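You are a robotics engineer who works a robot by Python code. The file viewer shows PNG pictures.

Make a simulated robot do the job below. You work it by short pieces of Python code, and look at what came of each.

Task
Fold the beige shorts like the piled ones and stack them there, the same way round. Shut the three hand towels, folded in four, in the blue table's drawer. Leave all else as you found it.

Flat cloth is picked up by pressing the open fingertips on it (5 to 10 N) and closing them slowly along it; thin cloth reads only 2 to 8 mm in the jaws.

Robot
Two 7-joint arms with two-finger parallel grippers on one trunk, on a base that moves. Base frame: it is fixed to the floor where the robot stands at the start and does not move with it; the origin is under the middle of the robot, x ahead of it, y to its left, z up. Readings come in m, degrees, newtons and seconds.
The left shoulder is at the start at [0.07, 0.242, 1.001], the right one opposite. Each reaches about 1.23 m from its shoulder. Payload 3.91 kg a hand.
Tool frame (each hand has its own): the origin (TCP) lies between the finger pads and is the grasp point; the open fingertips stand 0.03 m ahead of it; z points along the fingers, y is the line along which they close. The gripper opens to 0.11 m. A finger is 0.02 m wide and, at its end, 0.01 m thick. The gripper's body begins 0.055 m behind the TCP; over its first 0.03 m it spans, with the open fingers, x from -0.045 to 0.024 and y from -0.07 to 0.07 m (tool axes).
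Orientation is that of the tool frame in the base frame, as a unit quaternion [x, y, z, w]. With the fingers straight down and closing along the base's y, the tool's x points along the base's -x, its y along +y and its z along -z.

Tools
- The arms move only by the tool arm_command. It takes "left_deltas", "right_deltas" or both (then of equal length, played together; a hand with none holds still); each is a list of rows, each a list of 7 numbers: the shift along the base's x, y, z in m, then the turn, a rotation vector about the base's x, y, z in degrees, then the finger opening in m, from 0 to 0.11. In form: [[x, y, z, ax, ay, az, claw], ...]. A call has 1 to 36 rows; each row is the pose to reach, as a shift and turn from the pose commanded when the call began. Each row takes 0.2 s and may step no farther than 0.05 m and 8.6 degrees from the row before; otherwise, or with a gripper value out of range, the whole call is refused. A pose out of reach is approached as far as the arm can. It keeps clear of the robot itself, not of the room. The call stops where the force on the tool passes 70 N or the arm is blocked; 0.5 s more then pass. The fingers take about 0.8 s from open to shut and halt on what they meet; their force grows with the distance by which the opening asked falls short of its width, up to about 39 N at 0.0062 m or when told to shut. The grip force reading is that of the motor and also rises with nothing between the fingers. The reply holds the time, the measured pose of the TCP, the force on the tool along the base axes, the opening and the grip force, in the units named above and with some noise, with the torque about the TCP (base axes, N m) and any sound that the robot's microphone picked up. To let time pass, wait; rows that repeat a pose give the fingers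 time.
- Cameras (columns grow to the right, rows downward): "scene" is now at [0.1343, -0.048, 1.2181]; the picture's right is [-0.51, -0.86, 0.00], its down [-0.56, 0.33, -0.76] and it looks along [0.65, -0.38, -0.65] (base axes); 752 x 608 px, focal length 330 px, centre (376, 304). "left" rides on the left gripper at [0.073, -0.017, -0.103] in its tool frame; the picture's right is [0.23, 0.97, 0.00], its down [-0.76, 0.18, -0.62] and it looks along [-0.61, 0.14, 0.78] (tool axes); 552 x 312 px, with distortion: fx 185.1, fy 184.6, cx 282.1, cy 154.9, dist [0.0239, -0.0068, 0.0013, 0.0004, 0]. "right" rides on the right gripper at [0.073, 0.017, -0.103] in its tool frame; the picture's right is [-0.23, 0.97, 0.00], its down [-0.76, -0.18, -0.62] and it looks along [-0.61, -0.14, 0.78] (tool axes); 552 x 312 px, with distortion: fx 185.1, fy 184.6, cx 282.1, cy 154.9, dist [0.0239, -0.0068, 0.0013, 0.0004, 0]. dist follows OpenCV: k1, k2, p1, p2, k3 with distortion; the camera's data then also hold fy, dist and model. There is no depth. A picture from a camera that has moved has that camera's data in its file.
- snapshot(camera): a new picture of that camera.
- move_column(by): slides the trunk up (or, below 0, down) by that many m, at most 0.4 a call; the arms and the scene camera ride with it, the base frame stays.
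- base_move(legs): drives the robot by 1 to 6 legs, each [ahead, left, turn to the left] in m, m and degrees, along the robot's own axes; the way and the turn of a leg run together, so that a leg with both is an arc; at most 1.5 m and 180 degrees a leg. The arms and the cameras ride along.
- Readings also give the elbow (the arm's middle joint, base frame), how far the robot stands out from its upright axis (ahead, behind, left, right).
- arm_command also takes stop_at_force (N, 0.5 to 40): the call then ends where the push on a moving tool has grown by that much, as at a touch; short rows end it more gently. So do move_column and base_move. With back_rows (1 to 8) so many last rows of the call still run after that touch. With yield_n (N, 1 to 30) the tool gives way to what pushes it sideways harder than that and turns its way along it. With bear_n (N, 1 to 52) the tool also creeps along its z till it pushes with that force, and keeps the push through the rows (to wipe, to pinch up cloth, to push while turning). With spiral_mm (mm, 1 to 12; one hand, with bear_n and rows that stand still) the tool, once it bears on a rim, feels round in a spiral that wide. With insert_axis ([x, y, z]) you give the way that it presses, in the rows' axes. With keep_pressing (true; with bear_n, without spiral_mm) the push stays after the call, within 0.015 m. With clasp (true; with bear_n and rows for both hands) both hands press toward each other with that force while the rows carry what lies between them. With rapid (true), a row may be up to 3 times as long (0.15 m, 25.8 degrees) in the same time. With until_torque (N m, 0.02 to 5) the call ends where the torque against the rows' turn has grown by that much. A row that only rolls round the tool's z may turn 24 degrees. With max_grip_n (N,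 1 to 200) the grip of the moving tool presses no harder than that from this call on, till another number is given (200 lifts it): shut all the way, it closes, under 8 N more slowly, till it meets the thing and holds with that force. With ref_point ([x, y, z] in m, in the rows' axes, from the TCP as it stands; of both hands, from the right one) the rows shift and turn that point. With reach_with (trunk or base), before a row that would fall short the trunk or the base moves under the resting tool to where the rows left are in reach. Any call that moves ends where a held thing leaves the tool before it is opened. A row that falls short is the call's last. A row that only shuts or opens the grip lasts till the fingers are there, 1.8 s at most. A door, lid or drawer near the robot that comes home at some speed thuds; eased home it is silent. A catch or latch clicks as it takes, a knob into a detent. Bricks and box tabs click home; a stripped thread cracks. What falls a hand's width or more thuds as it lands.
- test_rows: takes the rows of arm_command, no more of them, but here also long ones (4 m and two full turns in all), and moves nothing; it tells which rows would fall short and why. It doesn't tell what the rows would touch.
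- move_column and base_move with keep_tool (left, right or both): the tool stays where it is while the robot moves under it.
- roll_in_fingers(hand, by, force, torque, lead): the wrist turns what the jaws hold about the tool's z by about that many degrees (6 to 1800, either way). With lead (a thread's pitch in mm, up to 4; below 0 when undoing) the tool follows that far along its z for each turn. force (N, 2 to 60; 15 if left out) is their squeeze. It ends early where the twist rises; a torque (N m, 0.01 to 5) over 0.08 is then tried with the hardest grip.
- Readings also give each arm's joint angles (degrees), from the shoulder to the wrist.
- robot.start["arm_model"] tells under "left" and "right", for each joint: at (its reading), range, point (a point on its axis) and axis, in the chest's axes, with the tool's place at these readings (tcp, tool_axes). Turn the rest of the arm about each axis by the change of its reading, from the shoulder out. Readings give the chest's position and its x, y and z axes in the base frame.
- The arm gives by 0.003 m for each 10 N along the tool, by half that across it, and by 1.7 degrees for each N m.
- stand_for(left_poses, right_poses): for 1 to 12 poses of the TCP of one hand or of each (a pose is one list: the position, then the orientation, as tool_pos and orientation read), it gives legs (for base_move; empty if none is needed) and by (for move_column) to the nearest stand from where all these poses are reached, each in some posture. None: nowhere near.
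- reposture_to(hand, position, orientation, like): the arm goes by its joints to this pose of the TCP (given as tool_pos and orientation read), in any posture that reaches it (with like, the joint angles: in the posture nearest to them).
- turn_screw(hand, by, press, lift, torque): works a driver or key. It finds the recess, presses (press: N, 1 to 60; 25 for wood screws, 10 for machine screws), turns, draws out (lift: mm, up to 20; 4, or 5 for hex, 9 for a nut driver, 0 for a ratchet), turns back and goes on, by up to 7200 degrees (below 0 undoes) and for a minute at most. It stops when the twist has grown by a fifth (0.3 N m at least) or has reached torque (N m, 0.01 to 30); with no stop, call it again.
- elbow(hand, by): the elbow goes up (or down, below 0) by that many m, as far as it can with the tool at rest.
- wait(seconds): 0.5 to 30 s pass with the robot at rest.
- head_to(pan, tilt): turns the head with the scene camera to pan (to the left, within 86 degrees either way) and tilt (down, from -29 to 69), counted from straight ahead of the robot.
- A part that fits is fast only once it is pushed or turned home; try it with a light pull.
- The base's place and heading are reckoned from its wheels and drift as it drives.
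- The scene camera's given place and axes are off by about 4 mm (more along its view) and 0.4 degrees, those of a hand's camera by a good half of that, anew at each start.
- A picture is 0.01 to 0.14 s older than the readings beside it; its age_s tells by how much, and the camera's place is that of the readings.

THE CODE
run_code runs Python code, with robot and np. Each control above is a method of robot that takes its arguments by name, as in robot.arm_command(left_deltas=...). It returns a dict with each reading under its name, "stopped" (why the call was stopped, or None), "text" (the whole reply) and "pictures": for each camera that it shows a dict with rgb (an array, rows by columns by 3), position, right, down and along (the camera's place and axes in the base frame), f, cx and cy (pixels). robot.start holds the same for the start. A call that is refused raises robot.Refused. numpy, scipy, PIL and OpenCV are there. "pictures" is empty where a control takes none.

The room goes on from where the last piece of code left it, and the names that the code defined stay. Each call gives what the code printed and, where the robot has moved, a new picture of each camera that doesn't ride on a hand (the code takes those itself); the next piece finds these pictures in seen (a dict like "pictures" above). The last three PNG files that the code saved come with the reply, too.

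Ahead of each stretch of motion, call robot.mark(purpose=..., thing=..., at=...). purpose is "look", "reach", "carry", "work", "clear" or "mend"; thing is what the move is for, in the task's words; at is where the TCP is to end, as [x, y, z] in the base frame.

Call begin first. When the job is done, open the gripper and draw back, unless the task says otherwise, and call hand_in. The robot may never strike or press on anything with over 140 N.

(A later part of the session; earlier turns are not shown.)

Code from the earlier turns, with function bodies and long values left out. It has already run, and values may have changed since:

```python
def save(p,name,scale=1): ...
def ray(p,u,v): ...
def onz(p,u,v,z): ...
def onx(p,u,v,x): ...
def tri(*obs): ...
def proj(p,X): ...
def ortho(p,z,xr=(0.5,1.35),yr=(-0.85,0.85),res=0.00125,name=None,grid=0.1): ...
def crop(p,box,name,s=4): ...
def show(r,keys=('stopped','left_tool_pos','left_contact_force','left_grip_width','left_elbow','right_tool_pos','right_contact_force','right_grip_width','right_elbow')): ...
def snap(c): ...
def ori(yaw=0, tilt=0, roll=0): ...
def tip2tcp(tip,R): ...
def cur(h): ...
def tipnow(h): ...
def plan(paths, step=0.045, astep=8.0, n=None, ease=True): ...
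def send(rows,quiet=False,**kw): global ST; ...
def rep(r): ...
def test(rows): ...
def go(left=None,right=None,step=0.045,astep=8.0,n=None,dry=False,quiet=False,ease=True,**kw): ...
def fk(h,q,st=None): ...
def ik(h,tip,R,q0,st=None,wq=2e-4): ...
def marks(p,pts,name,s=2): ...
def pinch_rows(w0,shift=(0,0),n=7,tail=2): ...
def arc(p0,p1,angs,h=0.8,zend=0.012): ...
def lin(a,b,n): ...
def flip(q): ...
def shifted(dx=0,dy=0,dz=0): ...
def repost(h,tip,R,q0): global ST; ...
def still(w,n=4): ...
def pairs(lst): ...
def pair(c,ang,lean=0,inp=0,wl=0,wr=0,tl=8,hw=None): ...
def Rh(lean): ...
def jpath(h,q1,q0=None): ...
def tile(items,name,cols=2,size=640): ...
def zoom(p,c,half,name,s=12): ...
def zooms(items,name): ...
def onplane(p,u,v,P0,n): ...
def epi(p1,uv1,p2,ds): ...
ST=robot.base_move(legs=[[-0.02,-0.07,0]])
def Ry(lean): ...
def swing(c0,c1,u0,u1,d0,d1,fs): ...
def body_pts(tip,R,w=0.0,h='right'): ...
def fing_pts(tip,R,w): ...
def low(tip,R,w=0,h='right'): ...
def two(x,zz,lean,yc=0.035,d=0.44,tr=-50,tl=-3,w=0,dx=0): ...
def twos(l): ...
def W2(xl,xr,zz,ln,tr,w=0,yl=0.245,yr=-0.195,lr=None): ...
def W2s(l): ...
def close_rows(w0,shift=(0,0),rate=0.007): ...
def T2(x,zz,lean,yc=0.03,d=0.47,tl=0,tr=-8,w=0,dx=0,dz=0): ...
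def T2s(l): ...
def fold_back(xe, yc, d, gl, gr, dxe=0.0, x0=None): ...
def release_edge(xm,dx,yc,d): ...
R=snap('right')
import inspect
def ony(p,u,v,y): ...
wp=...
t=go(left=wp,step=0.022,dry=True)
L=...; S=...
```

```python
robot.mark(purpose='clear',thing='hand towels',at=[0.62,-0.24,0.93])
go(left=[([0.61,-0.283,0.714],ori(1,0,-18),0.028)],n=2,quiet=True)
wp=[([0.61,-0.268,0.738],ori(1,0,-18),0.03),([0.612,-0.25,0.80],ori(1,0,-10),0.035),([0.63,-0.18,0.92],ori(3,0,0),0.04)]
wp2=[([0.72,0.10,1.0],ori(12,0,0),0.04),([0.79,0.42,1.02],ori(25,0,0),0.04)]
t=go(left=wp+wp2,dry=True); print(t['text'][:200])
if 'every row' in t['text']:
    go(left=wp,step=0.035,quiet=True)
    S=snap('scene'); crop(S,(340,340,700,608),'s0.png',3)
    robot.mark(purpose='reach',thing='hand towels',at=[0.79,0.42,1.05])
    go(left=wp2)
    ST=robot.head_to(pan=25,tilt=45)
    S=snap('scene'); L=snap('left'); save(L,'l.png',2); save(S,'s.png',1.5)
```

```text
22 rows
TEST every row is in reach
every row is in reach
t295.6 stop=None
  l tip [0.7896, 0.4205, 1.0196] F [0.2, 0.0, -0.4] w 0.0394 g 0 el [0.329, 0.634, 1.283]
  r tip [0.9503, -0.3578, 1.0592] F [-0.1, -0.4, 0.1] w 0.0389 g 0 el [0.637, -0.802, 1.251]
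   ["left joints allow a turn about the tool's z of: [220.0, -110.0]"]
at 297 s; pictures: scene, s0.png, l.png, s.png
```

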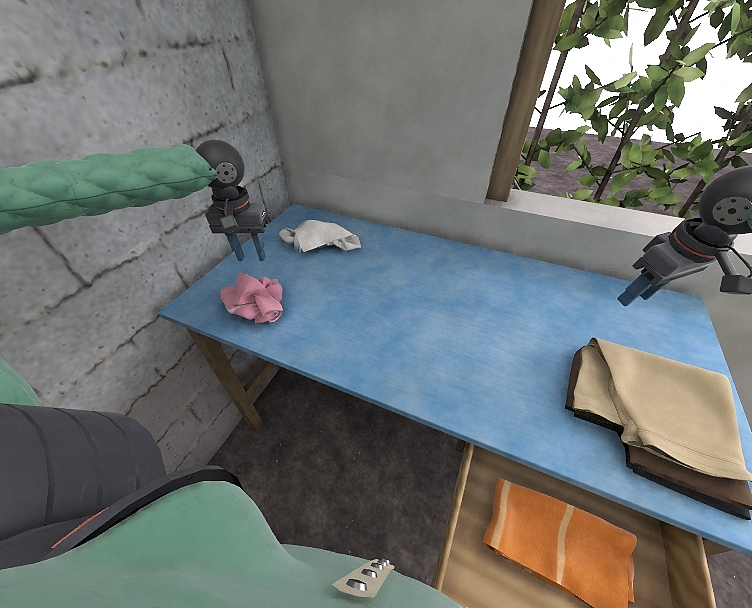

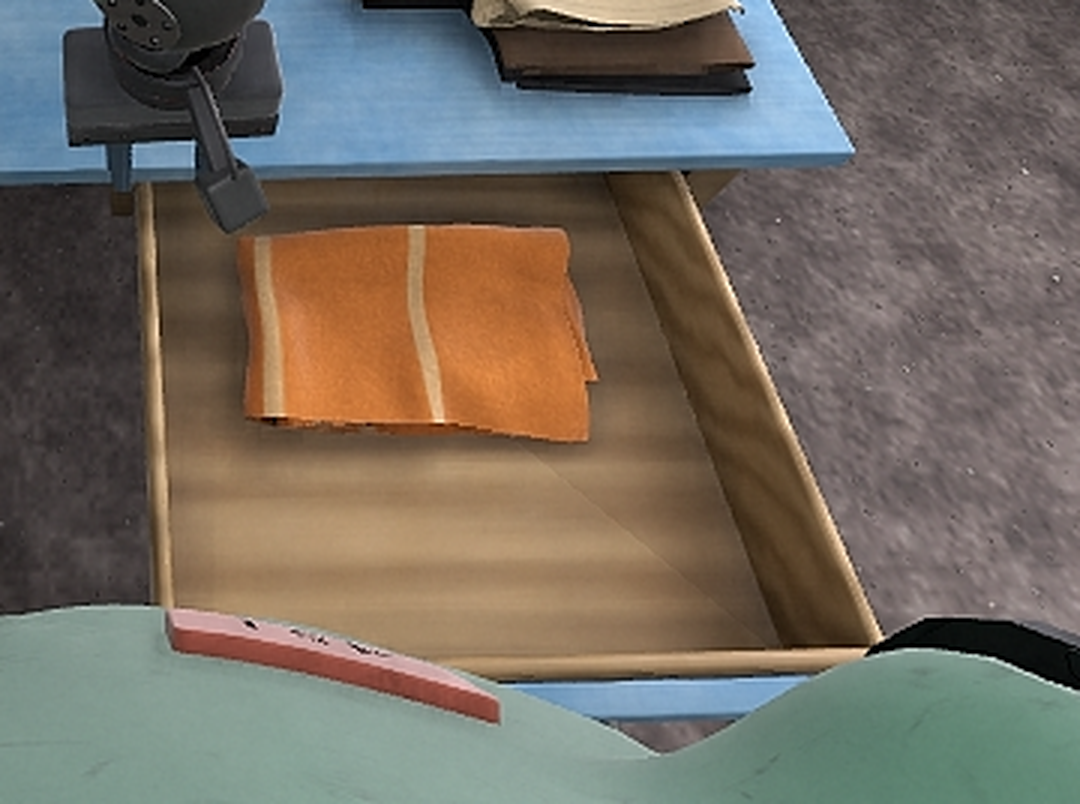

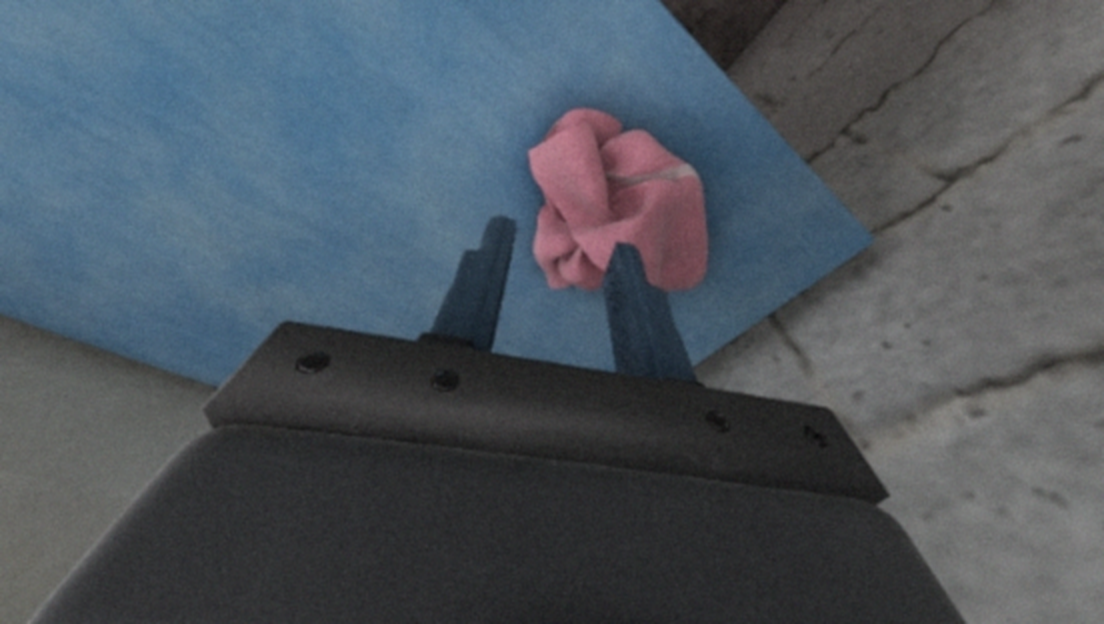

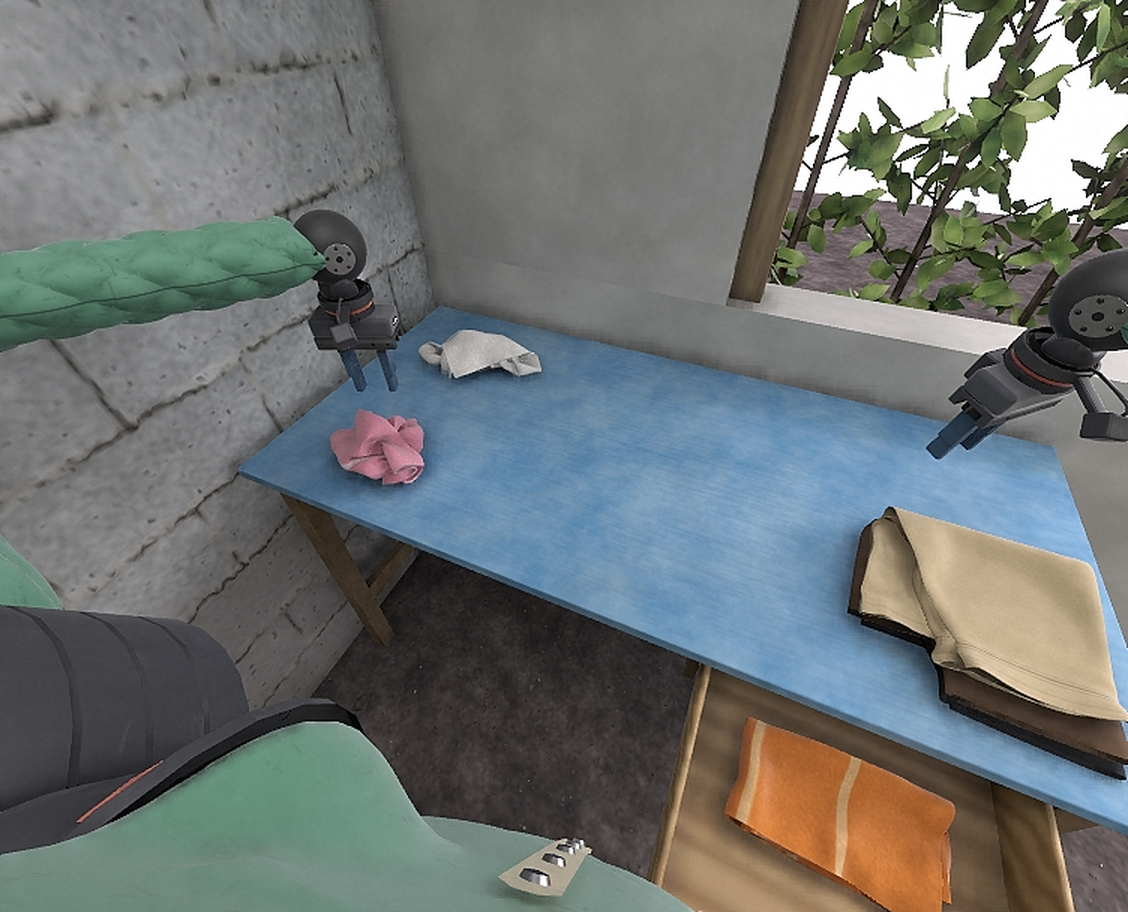

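```python
def avg(c,n=6):
    ps=[snap(c) for _ in range(n)]; p=dict(ps[-1]); p['rgb']=np.mean([q['rgb'].astype(float) for q in ps],0).round().astype(np.uint8); return p
S=avg('scene'); L=avg('left')
crop(S,(205,258,300,338),'a.png',10); crop(L,(250,40,370,160),'b.png',8); crop(S,(270,205,375,270),'c.png',10)
```

```text
at 297 s; pictures: a.png, b.png, c.png
```

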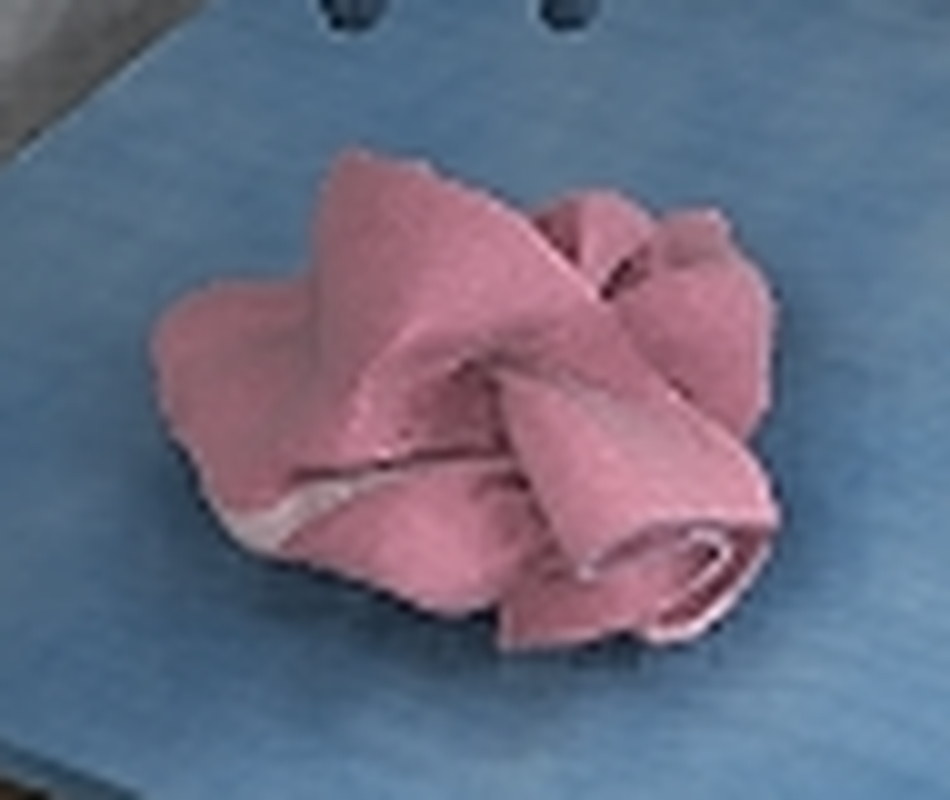

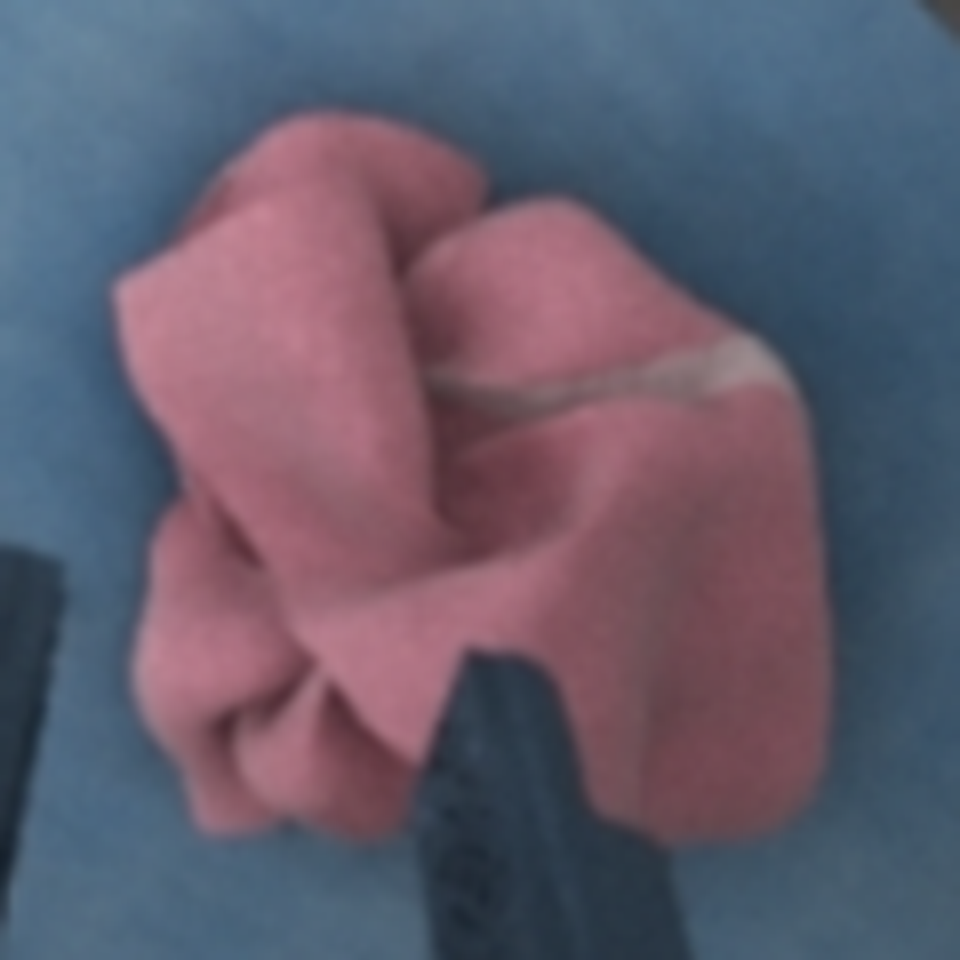

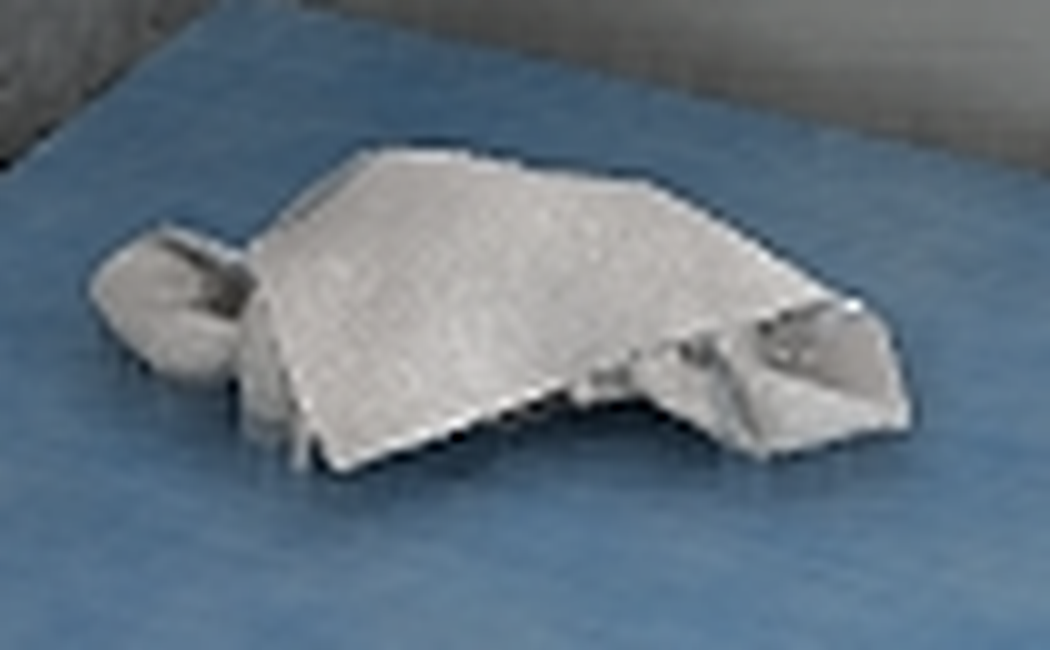

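```python
sa=lambda u,v:(S,205+u/10,258+v/10); lb=lambda u,v:(L,250+u/8,40+v/8)
for a,b in [((500,648),(485,190)),((500,648),(330,110)),((775,525),(115,290)),((585,575),(335,180)),((250,535),(760,350)),((450,610),(560,200)),((715,212),(210,830)),((690,640),(230,180))]:
    print(a,b,tri(sa(*a),lb(*b)))
for z in (0.80,0.815,0.83,0.845):
    P=onz(*sa(500,648),z); q=np.array(proj(L,P)); print(z,P.round(3),((q-[250,40])*8).round())
print(L['position'])
```

```text
(500, 648) (485, 190) (array([0.763 , 0.4635, 0.7902]), [0.0008, 0.0008])
(500, 648) (330, 110) (array([0.7564, 0.4296, 0.8219]), [0.0152, 0.0152])
(775, 525) (115, 290) (array([0.8258, 0.4094, 0.8066]), [0.0022, 0.0022])
(585, 575) (335, 180) (array([0.7757, 0.4311, 0.8243]), [0.0025, 0.0025])
(250, 535) (760, 350) (array([0.746 , 0.5241, 0.8257]), [0.0015, 0.0015])
(450, 610) (560, 200) (array([0.7546, 0.4706, 0.8106]), [0.0018, 0.0018])
(715, 212) (210, 830) (array([0.9361, 0.5174, 0.7983]), [0.0015, 0.0015])
(690, 640) (230, 180) (array([0.7949, 0.4196, 0.7843]), [0.0039, 0.0039])
0.8 [0.757 0.456 0.8  ] [489. 152.]
0.815 [0.748 0.444 0.815] [483.  88.]
0.83 [0.739 0.431 0.83 ] [477.  15.]
0.845 [0.73  0.419 0.845] [470. -71.]
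[0.7298 0.3748 1.1528]
at 297 s; pictures: none, as the robot has not moved
```

```python
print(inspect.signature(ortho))
ortho(L,0.805,(0.70,0.97),(0.36,0.66),0.0003,'a.png',0.02)
ortho(S,0.805,(0.70,0.97),(0.36,0.66),0.0003,'b.png',0.02)
from PIL import Image, ImageOps
im=Image.fromarray(S['rgb'][295:332,243:292]).resize((49*22,37*22),Image.BICUBIC); ImageOps.autocontrast(im.split()[0]).save('c.png')
```

```text
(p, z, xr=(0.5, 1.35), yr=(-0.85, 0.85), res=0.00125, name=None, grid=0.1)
at 297 s; pictures: a.png, b.png, c.png
```

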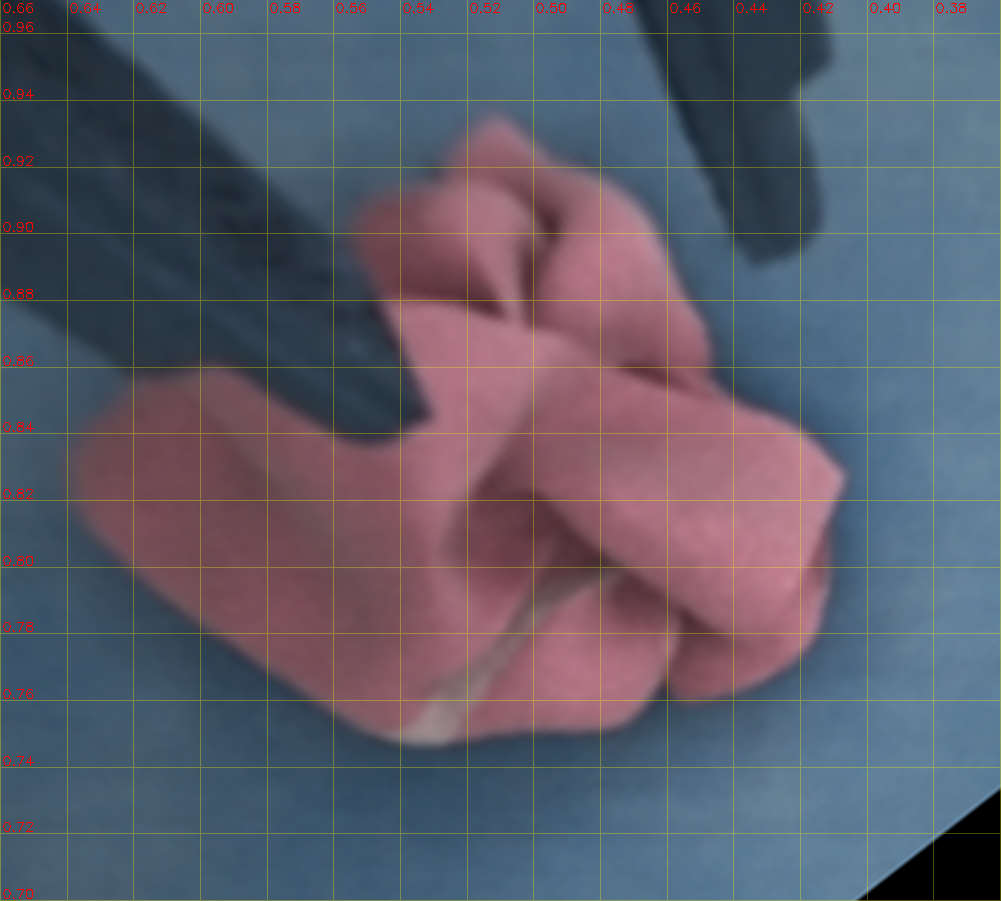

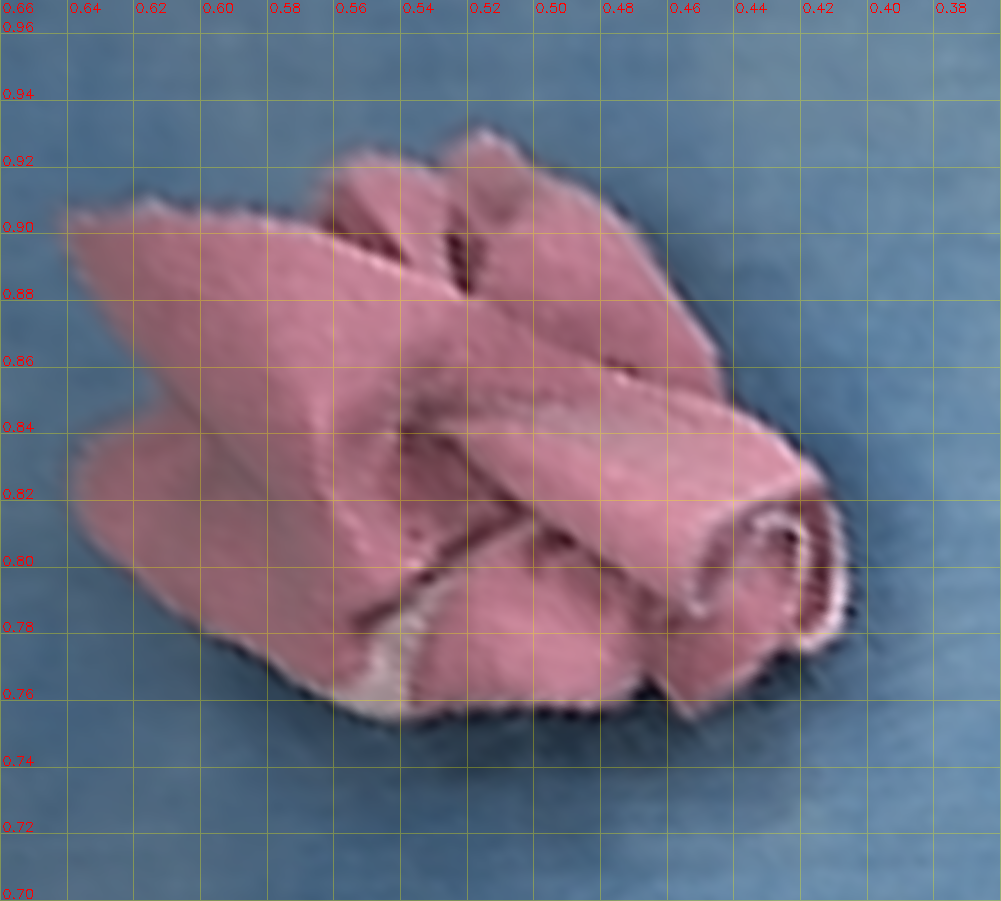

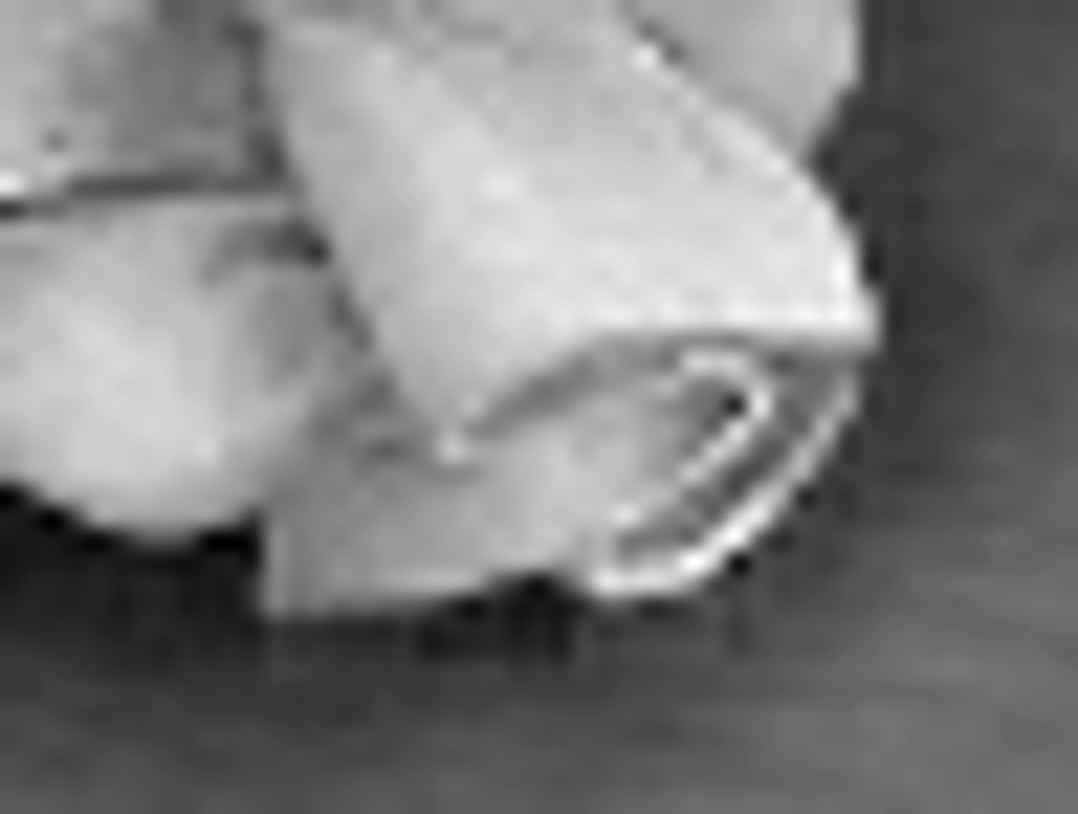

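```python
L1=L;S1=S
robot.mark(purpose='reach',thing='hand towels',at=[0.762,0.445,0.89])
wp=[([0.762,0.445,0.865],ori(-60,0),0.04)]
t=go(left=wp,dry=True); print(t['text'][:200])
if 'every row' in t['text']:
    go(left=wp)
    L=avg('left'); save(L,'l.png',2); crop(L,(200,20,400,170),'b.png',5)
```

```text
12 rows
TEST every row is in reach
every row is in reach
t299.7 stop=None
  l tip [0.7621, 0.4448, 0.8651] F [-0.1, 0.3, 0.0] w 0.0394 g 0 el [0.327, 0.634, 1.269]
  r tip [0.9504, -0.3581, 1.0591] F [0.0, -0.4, 0.1] w 0.0389 g 0 el [0.637, -0.802, 1.251]
   ["left joints allow a turn about the tool's z of: [140.0, -200.0]"]
at 300 s; pictures: scene, l.png, b.png
```

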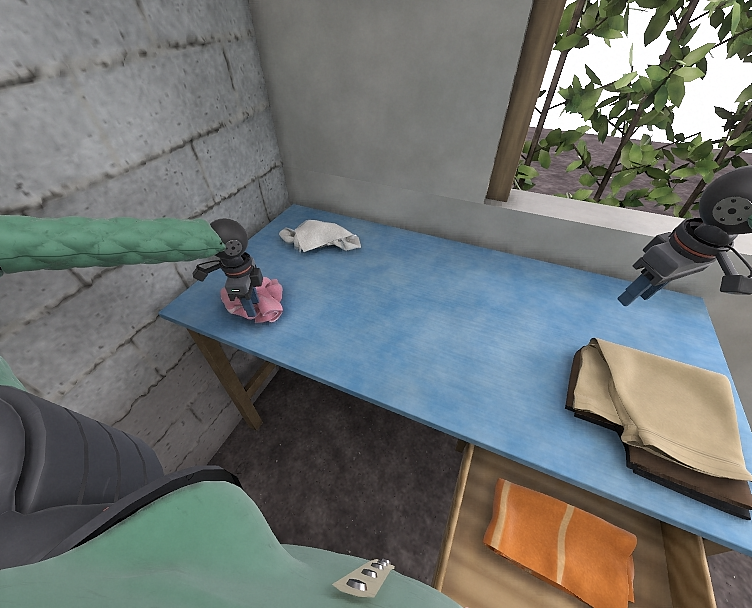

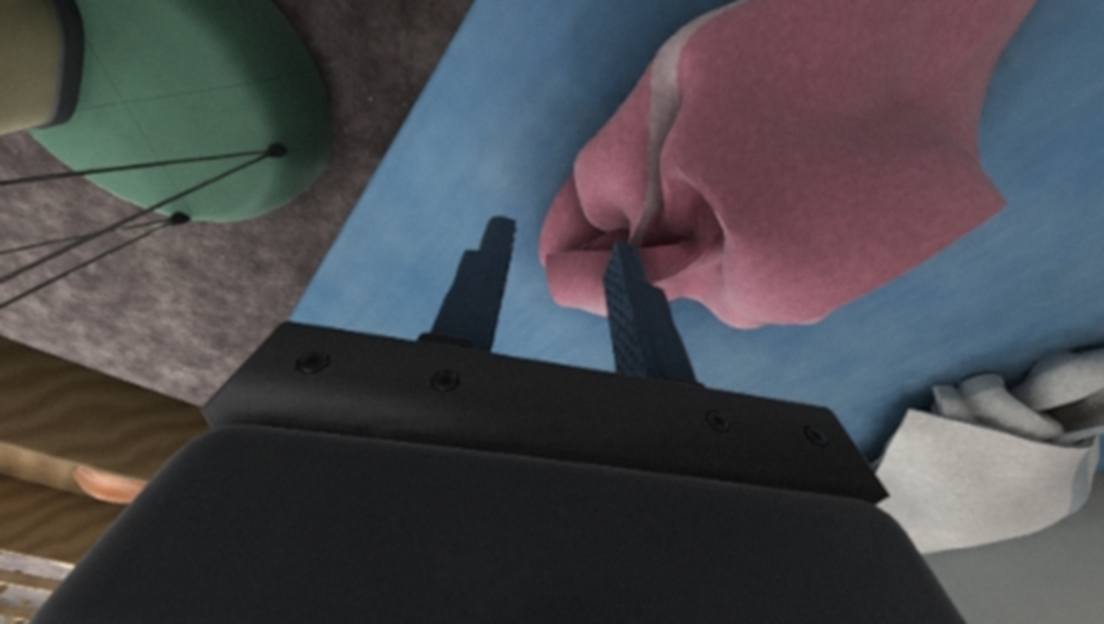

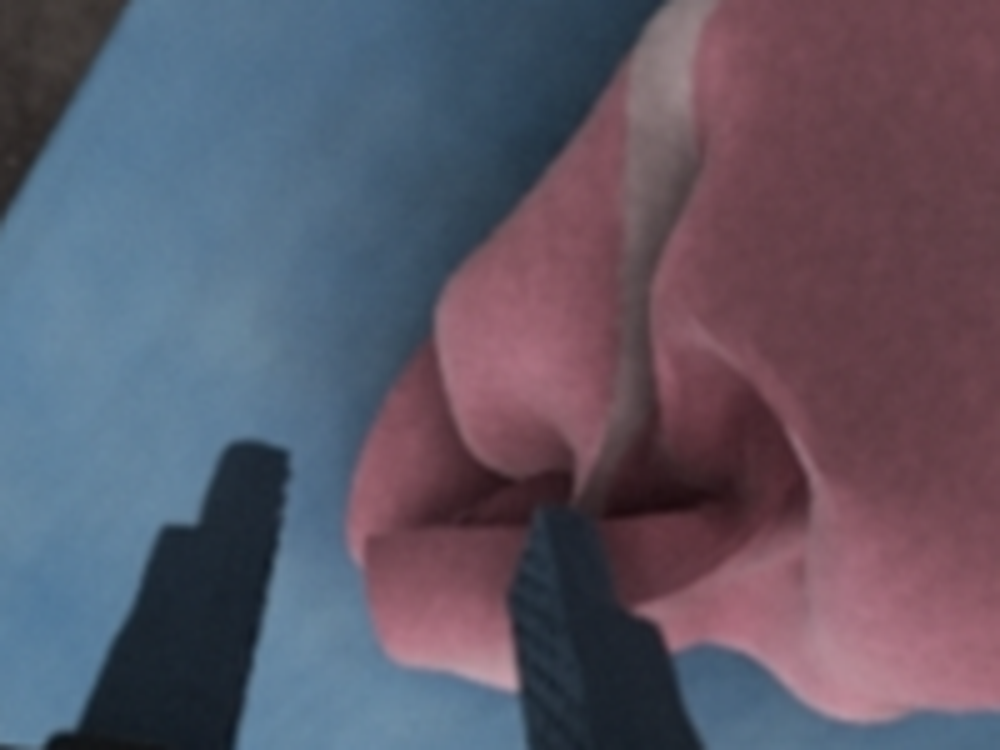

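```python
S=avg('scene')
for a in [(345,150),(335,160),(360,150),(420,162)]:
    print(a,tri((S1,205+a[0]/10,258+a[1]/10),(L,501.5,102.5)))
C=tri((S1,239.5,273),(L,501.5,102.5))[0]
crop(L,(350,0,552,190),'a.png',5)
print(proj(L1,C))
ortho(L,float(C[2]),(0.70,1.0),(0.40,0.72),0.0003,'b.png',0.02)
ortho(S1,float(C[2]),(0.70,1.0),(0.40,0.72),0.0003,'c.png',0.02)
```

```text
(345, 150) (array([0.8452, 0.5597, 0.8806]), [0.003, 0.003])
(335, 160) (array([0.839 , 0.5568, 0.8843]), [0.0042, 0.0042])
(360, 150) (array([0.8524, 0.5629, 0.8742]), [0.0032, 0.0032])
(420, 162) (array([0.8807, 0.5752, 0.8471]), [0.0058, 0.0058])
[323.69405385 149.19876883]
at 300 s; pictures: a.png, b.png, c.png
```

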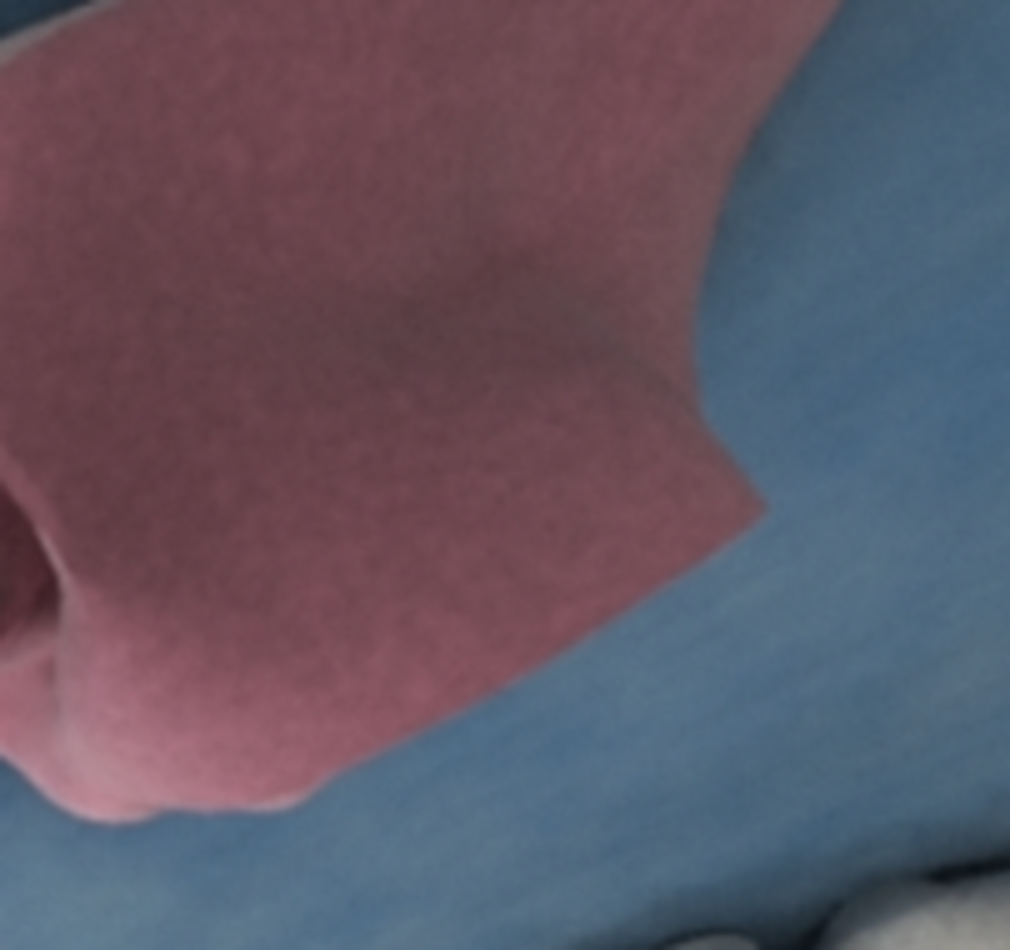

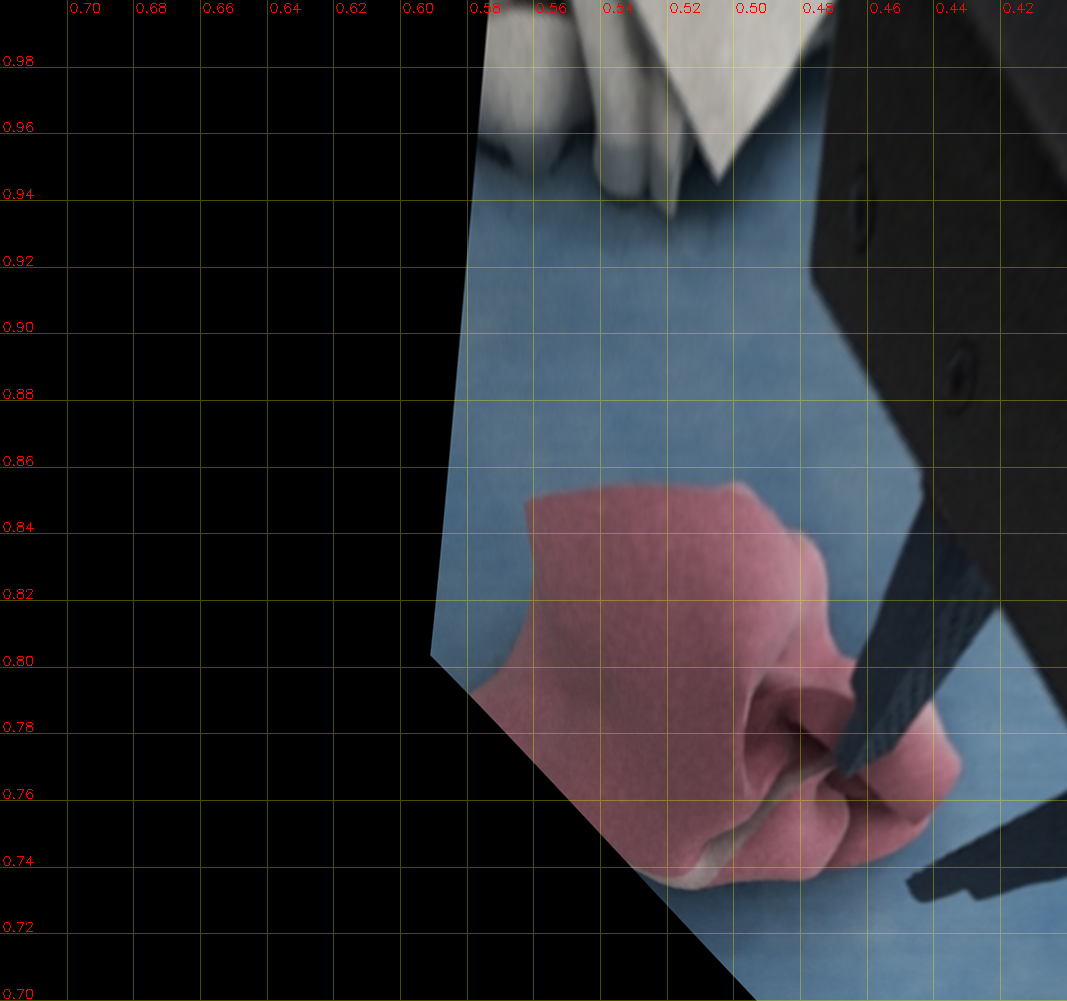

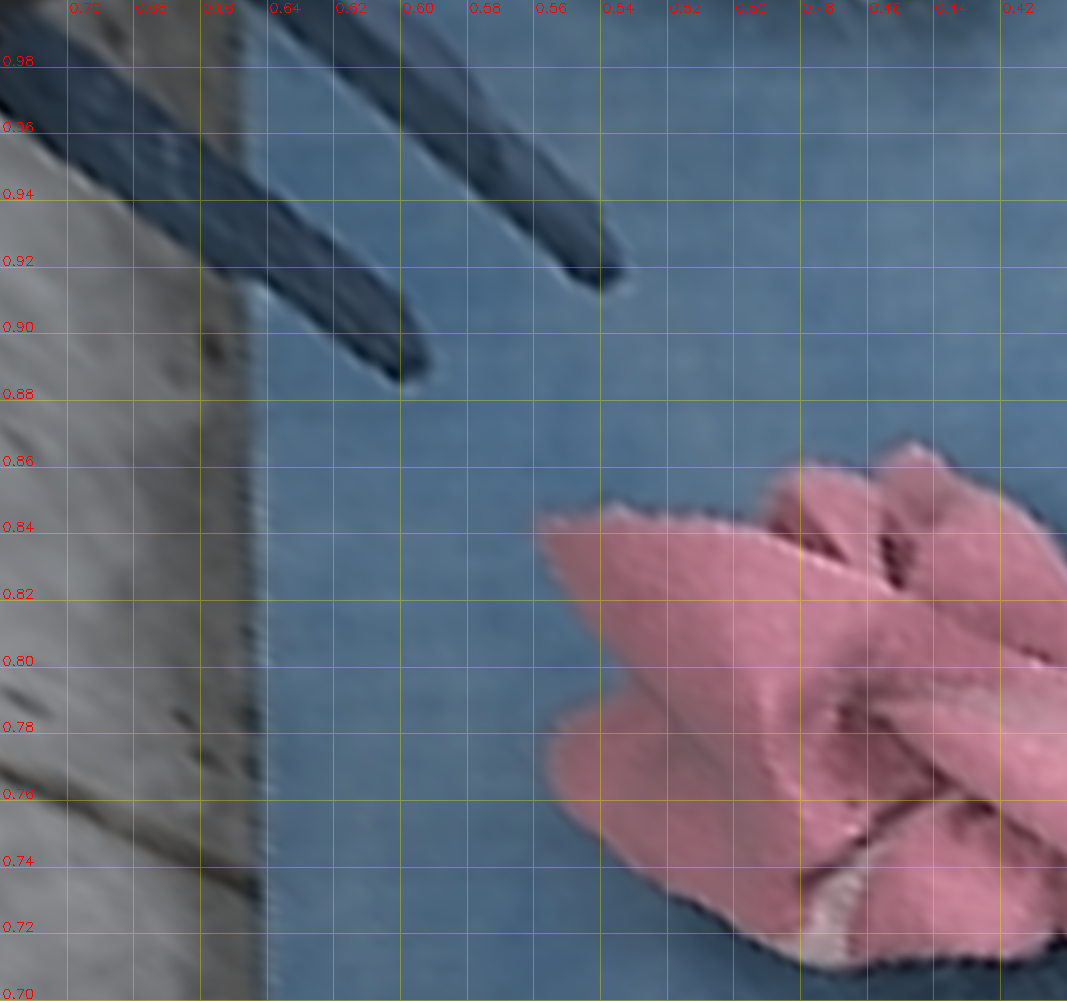

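```python
def match(pa,ua,pb,poly):
    poly=np.array(poly,float); pts=np.concatenate([np.linspace(poly[i],poly[i+1],15,endpoint=False) for i in range(len(poly)-1)])
    r=[tri((pa,*ua),(pb,*q)) for q in pts]; e=np.array([x[1][0] for x in r]); i=e.argmin()
    return r[i][0].round(4),e[i],pts[i].round(1)
la=lambda u,v:(350+u/5,v/5)
eA=[(205+u/10,258+v/10) for u,v in [(345,150),(420,165),(480,195),(540,235),(600,300),(680,390)]]
eB=[(205+u/10,258+v/10) for u,v in [(345,150),(325,175),(315,230),(310,285),(315,350)]]
eB2=[(205+u/10,258+v/10) for u,v in [(310,282),(230,285),(170,310),(152,350),(165,420)]]
for q in [(700,560),(600,635),(500,690),(400,745),(330,780)]: print('A',q,match(L,la(*q),S1,eA))
for q in [(740,470),(705,415),(693,340),(712,220),(760,110),(830,10)]: print('B',q,match(L,la(*q),S1,eB),match(L,la(*q),S1,eB2))
eA1=[(250+u/8,40+v/8) for u,v in [(300,635),(350,705),(415,765)]]
for q in [(600,635),(500,690),(400,745),(330,780)]: print('A/L1',q,match(L,la(*q),L1,eA1))
R=avg('right'); save(R,'r.png',2); print(proj(R,C))
zooms([(R,C,40),(S,C,40)],'z.png')
```

```text
A (700, 560) (array([0.8372, 0.549 , 0.8899]), np.float64(0.0025), array([239.5, 273. ]))
A (600, 635) (array([0.8254, 0.5334, 0.9031]), np.float64(0.0016), array([239.5, 273. ]))
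A (500, 690) (array([0.8162, 0.5215, 0.9125]), np.float64(0.0001), array([239.5, 273. ]))
A (400, 745) (array([0.8214, 0.5118, 0.9085]), np.float64(0.0001), array([244. , 273.9]))
A (330, 780) (array([0.826 , 0.504 , 0.9043]), np.float64(0.0), array([247.8, 274.9]))
B (740, 470) (array([0.8489, 0.5655, 0.8727]), np.float64(0.0006), array([239.5, 273. ])) (array([0.7799, 0.5304, 0.9133]), np.float64(0.018), array([228.5, 286.5]))
B (705, 415) (array([0.8411, 0.5664, 0.8692]), np.float64(0.0), array([237.8, 275.2])) (array([0.8197, 0.5552, 0.8692]), np.float64(0.0158), array([236. , 286.2]))
B (693, 340) (array([0.8416, 0.5751, 0.8547]), np.float64(0.0002), array([237. , 278.1])) (array([0.8305, 0.5704, 0.8496]), np.float64(0.0122), array([236. , 286.2]))
B (712, 220) (array([0.8515, 0.5986, 0.8232]), np.float64(0.0001), array([236.4, 281.7])) (array([0.8496, 0.6   , 0.8148]), np.float64(0.0067), array([236. , 286.2]))
B (760, 110) (array([0.8704, 0.6332, 0.7811]), np.float64(0.0001), array([236.1, 285. ])) (array([0.8709, 0.6347, 0.7773]), np.float64(0.0018), array([236. , 286.2]))
B (830, 10) (array([0.9019, 0.6842, 0.723 ]), np.float64(0.0), array([236.1, 287.8])) (array([0.8737, 0.657 , 0.7636]), np.float64(0.0), array([232.8, 286.3]))
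A/L1 (600, 635) (array([0.858 , 0.53  , 0.8694]), np.float64(0.0159), array([301.3, 135.1]))
A/L1 (500, 690) (array([0.8555, 0.5215, 0.8736]), np.float64(0.0103), array([301.3, 135.1]))
A/L1 (400, 745) (array([0.8499, 0.5114, 0.8816]), np.float64(0.0046), array([301.3, 135.1]))
A/L1 (330, 780) (array([0.8449, 0.5041, 0.8883]), np.float64(0.0008), array([301.3, 135.1]))
[549.27689043 182.90562191]
at 300 s; pictures: r.png, z.png
```

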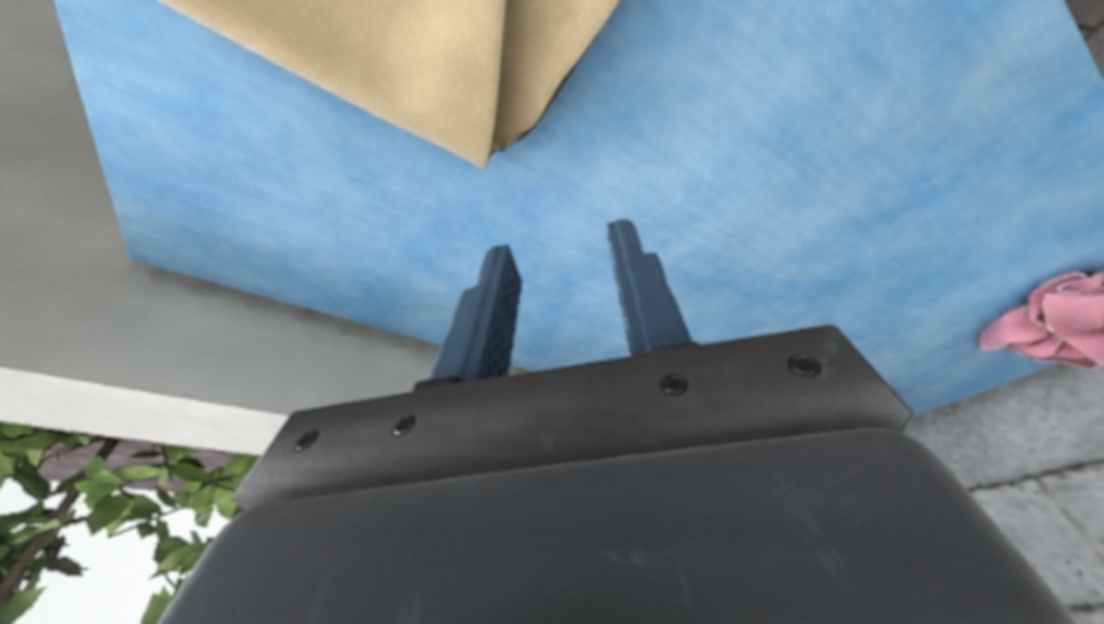

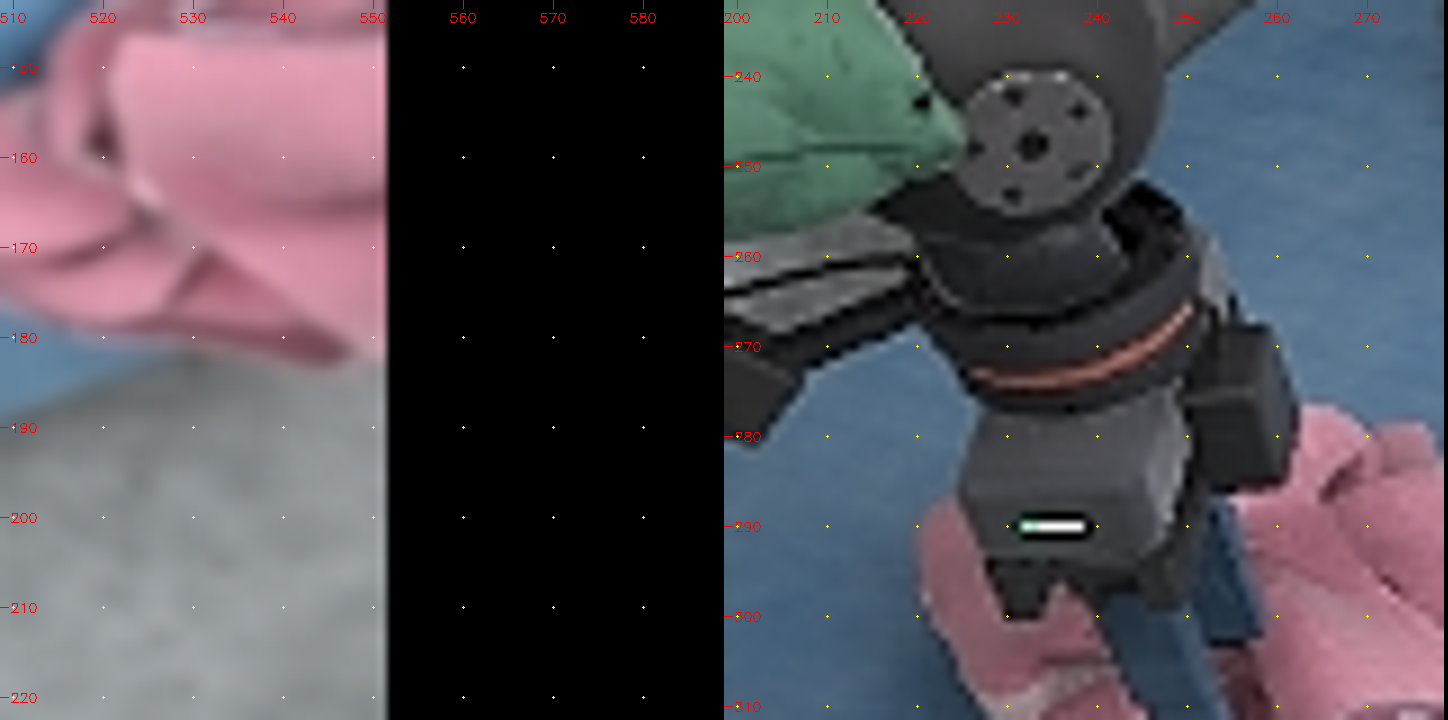

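```python
eR=[(522,150),(522.5,160),(525,165),(535,172),(547,180),(552,182.5),(560,186)]
for q in [(767,510),(700,560),(600,635),(500,690),(400,745),(330,780)]: print('A/R',q,match(L,la(*q),R,eR))
for q in eA[:5]: print('S/R',q,match(S1,q,R,eR))
for q in eA1: print('L1/R',q,match(L1,q,R,eR))
for z in np.arange(0.83,0.91,0.01):
    P=onz(L,501.5,102.5,z); print(P.round(3),np.round(proj(S1,P),1),np.round(proj(R,P),1),np.round(proj(L1,P),1))
```

```text
A/R (767, 510) (array([0.837 , 0.557 , 0.8914]), np.float64(0.0001), array([556.3, 184.4]))
A/R (700, 560) (array([0.8376, 0.5495, 0.8926]), np.float64(0.0), array([555.7, 184.1]))
A/R (600, 635) (array([0.8389, 0.5376, 0.8941]), np.float64(0.0001), array([554.7, 183.7]))
A/R (500, 690) (array([0.8413, 0.5266, 0.8921]), np.float64(0.0001), array([552. , 182.5]))
A/R (400, 745) (array([0.8431, 0.5141, 0.8909]), np.float64(0.0), array([549.7, 181.3]))
A/R (330, 780) (array([0.8449, 0.5046, 0.8888]), np.float64(0.0001), array([547.3, 180.2]))
S/R (239.5, 273.0) (array([0.8407, 0.5546, 0.882 ]), np.float64(0.0), array([551.3, 182.2]))
S/R (247.0, 274.5) (array([0.8435, 0.5292, 0.8833]), np.float64(0.0), array([548.3, 180.7]))
S/R (253.0, 277.5) (array([0.8457, 0.5116, 0.8772]), np.float64(0.0003), array([543.8, 177.9]))
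S/R (259.0, 281.5) (array([0.8485, 0.4961, 0.8654]), np.float64(0.0002), array([537.4, 173.6]))
S/R (265.0, 288.0) (array([0.8518, 0.4844, 0.8419]), np.float64(0.0001), array([527.7, 166.9]))
L1/R (287.5, 119.375) (array([0.8513, 0.4798, 0.8495]), np.float64(0.0), array([529.7, 168.3]))
L1/R (293.75, 128.125) (array([0.8479, 0.4905, 0.8739]), np.float64(0.0001), array([539.8, 175.2]))
L1/R (301.875, 135.625) (array([0.8449, 0.505 , 0.8879]), np.float64(0.0001), array([547., 180.]))
[0.909 0.589 0.83 ] [251. 270.] [512.1 181.9] [308.4 159.7]
[0.897 0.583 0.84 ] [248.9 270.2] [518.4 182.2] [310.9 158.3]
[0.886 0.578 0.85 ] [246.7 270.4] [525.1 182.6] [313.5 156.8]
[0.874 0.573 0.86 ] [244.5 270.5] [532.1 182.9] [316.3 155.1]
[0.862 0.568 0.87 ] [242.2 270.7] [539.4 183.3] [319.3 153.3]
[0.85  0.562 0.88 ] [239.9 270.9] [547.1 183.7] [322.7 151.3]
[0.838 0.557 0.89 ] [237.4 271.1] [555.2 184.2] [326.3 149.2]
[0.827 0.552 0.9  ] [234.9 271.3] [563.6 184.6] [330.4 146.8]
[0.815 0.546 0.91 ] [232.3 271.5] [572.5 185.1] [334.9 144.2]
at 300 s; pictures: none, as the robot has not moved
```

```python
L2=L
robot.mark(purpose='reach',thing='hand towels',at=[0.86,0.57,0.97])
wp=[([0.785,0.475,0.925],ori(-68,3),0.045),([0.86,0.562,0.94],ori(-90,15),0.05)]
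t=go(left=wp,dry=True); print(t['text'][:200])
if 'every row' in t['text']:
    go(left=wp,step=0.035)
    L=avg('left'); save(L,'l.png',2); crop(L,(180,0,380,150),'b.png',5)
    print(proj(L,np.array([0.84,0.557,0.888])),L['position'])
```

```text
6 rows
TEST every row is in reach
every row is in reach
t301.7 stop=None
  l tip [0.8601, 0.5619, 0.9398] F [-0.3, 0.2, -0.7] w 0.0504 g 0 el [0.367, 0.63, 1.285]
  r tip [0.95, -0.3582, 1.0593] F [0.0, 0.0, 0.1] w 0.0389 g 0 el [0.636, -0.803, 1.253]
   ["left joints allow a turn about the tool's z of: [80.0, -260.0]"]
[263.93831508  87.7306248 ] [0.8435 0.6678 1.0493]
at 302 s; pictures: scene, l.png, b.png
```

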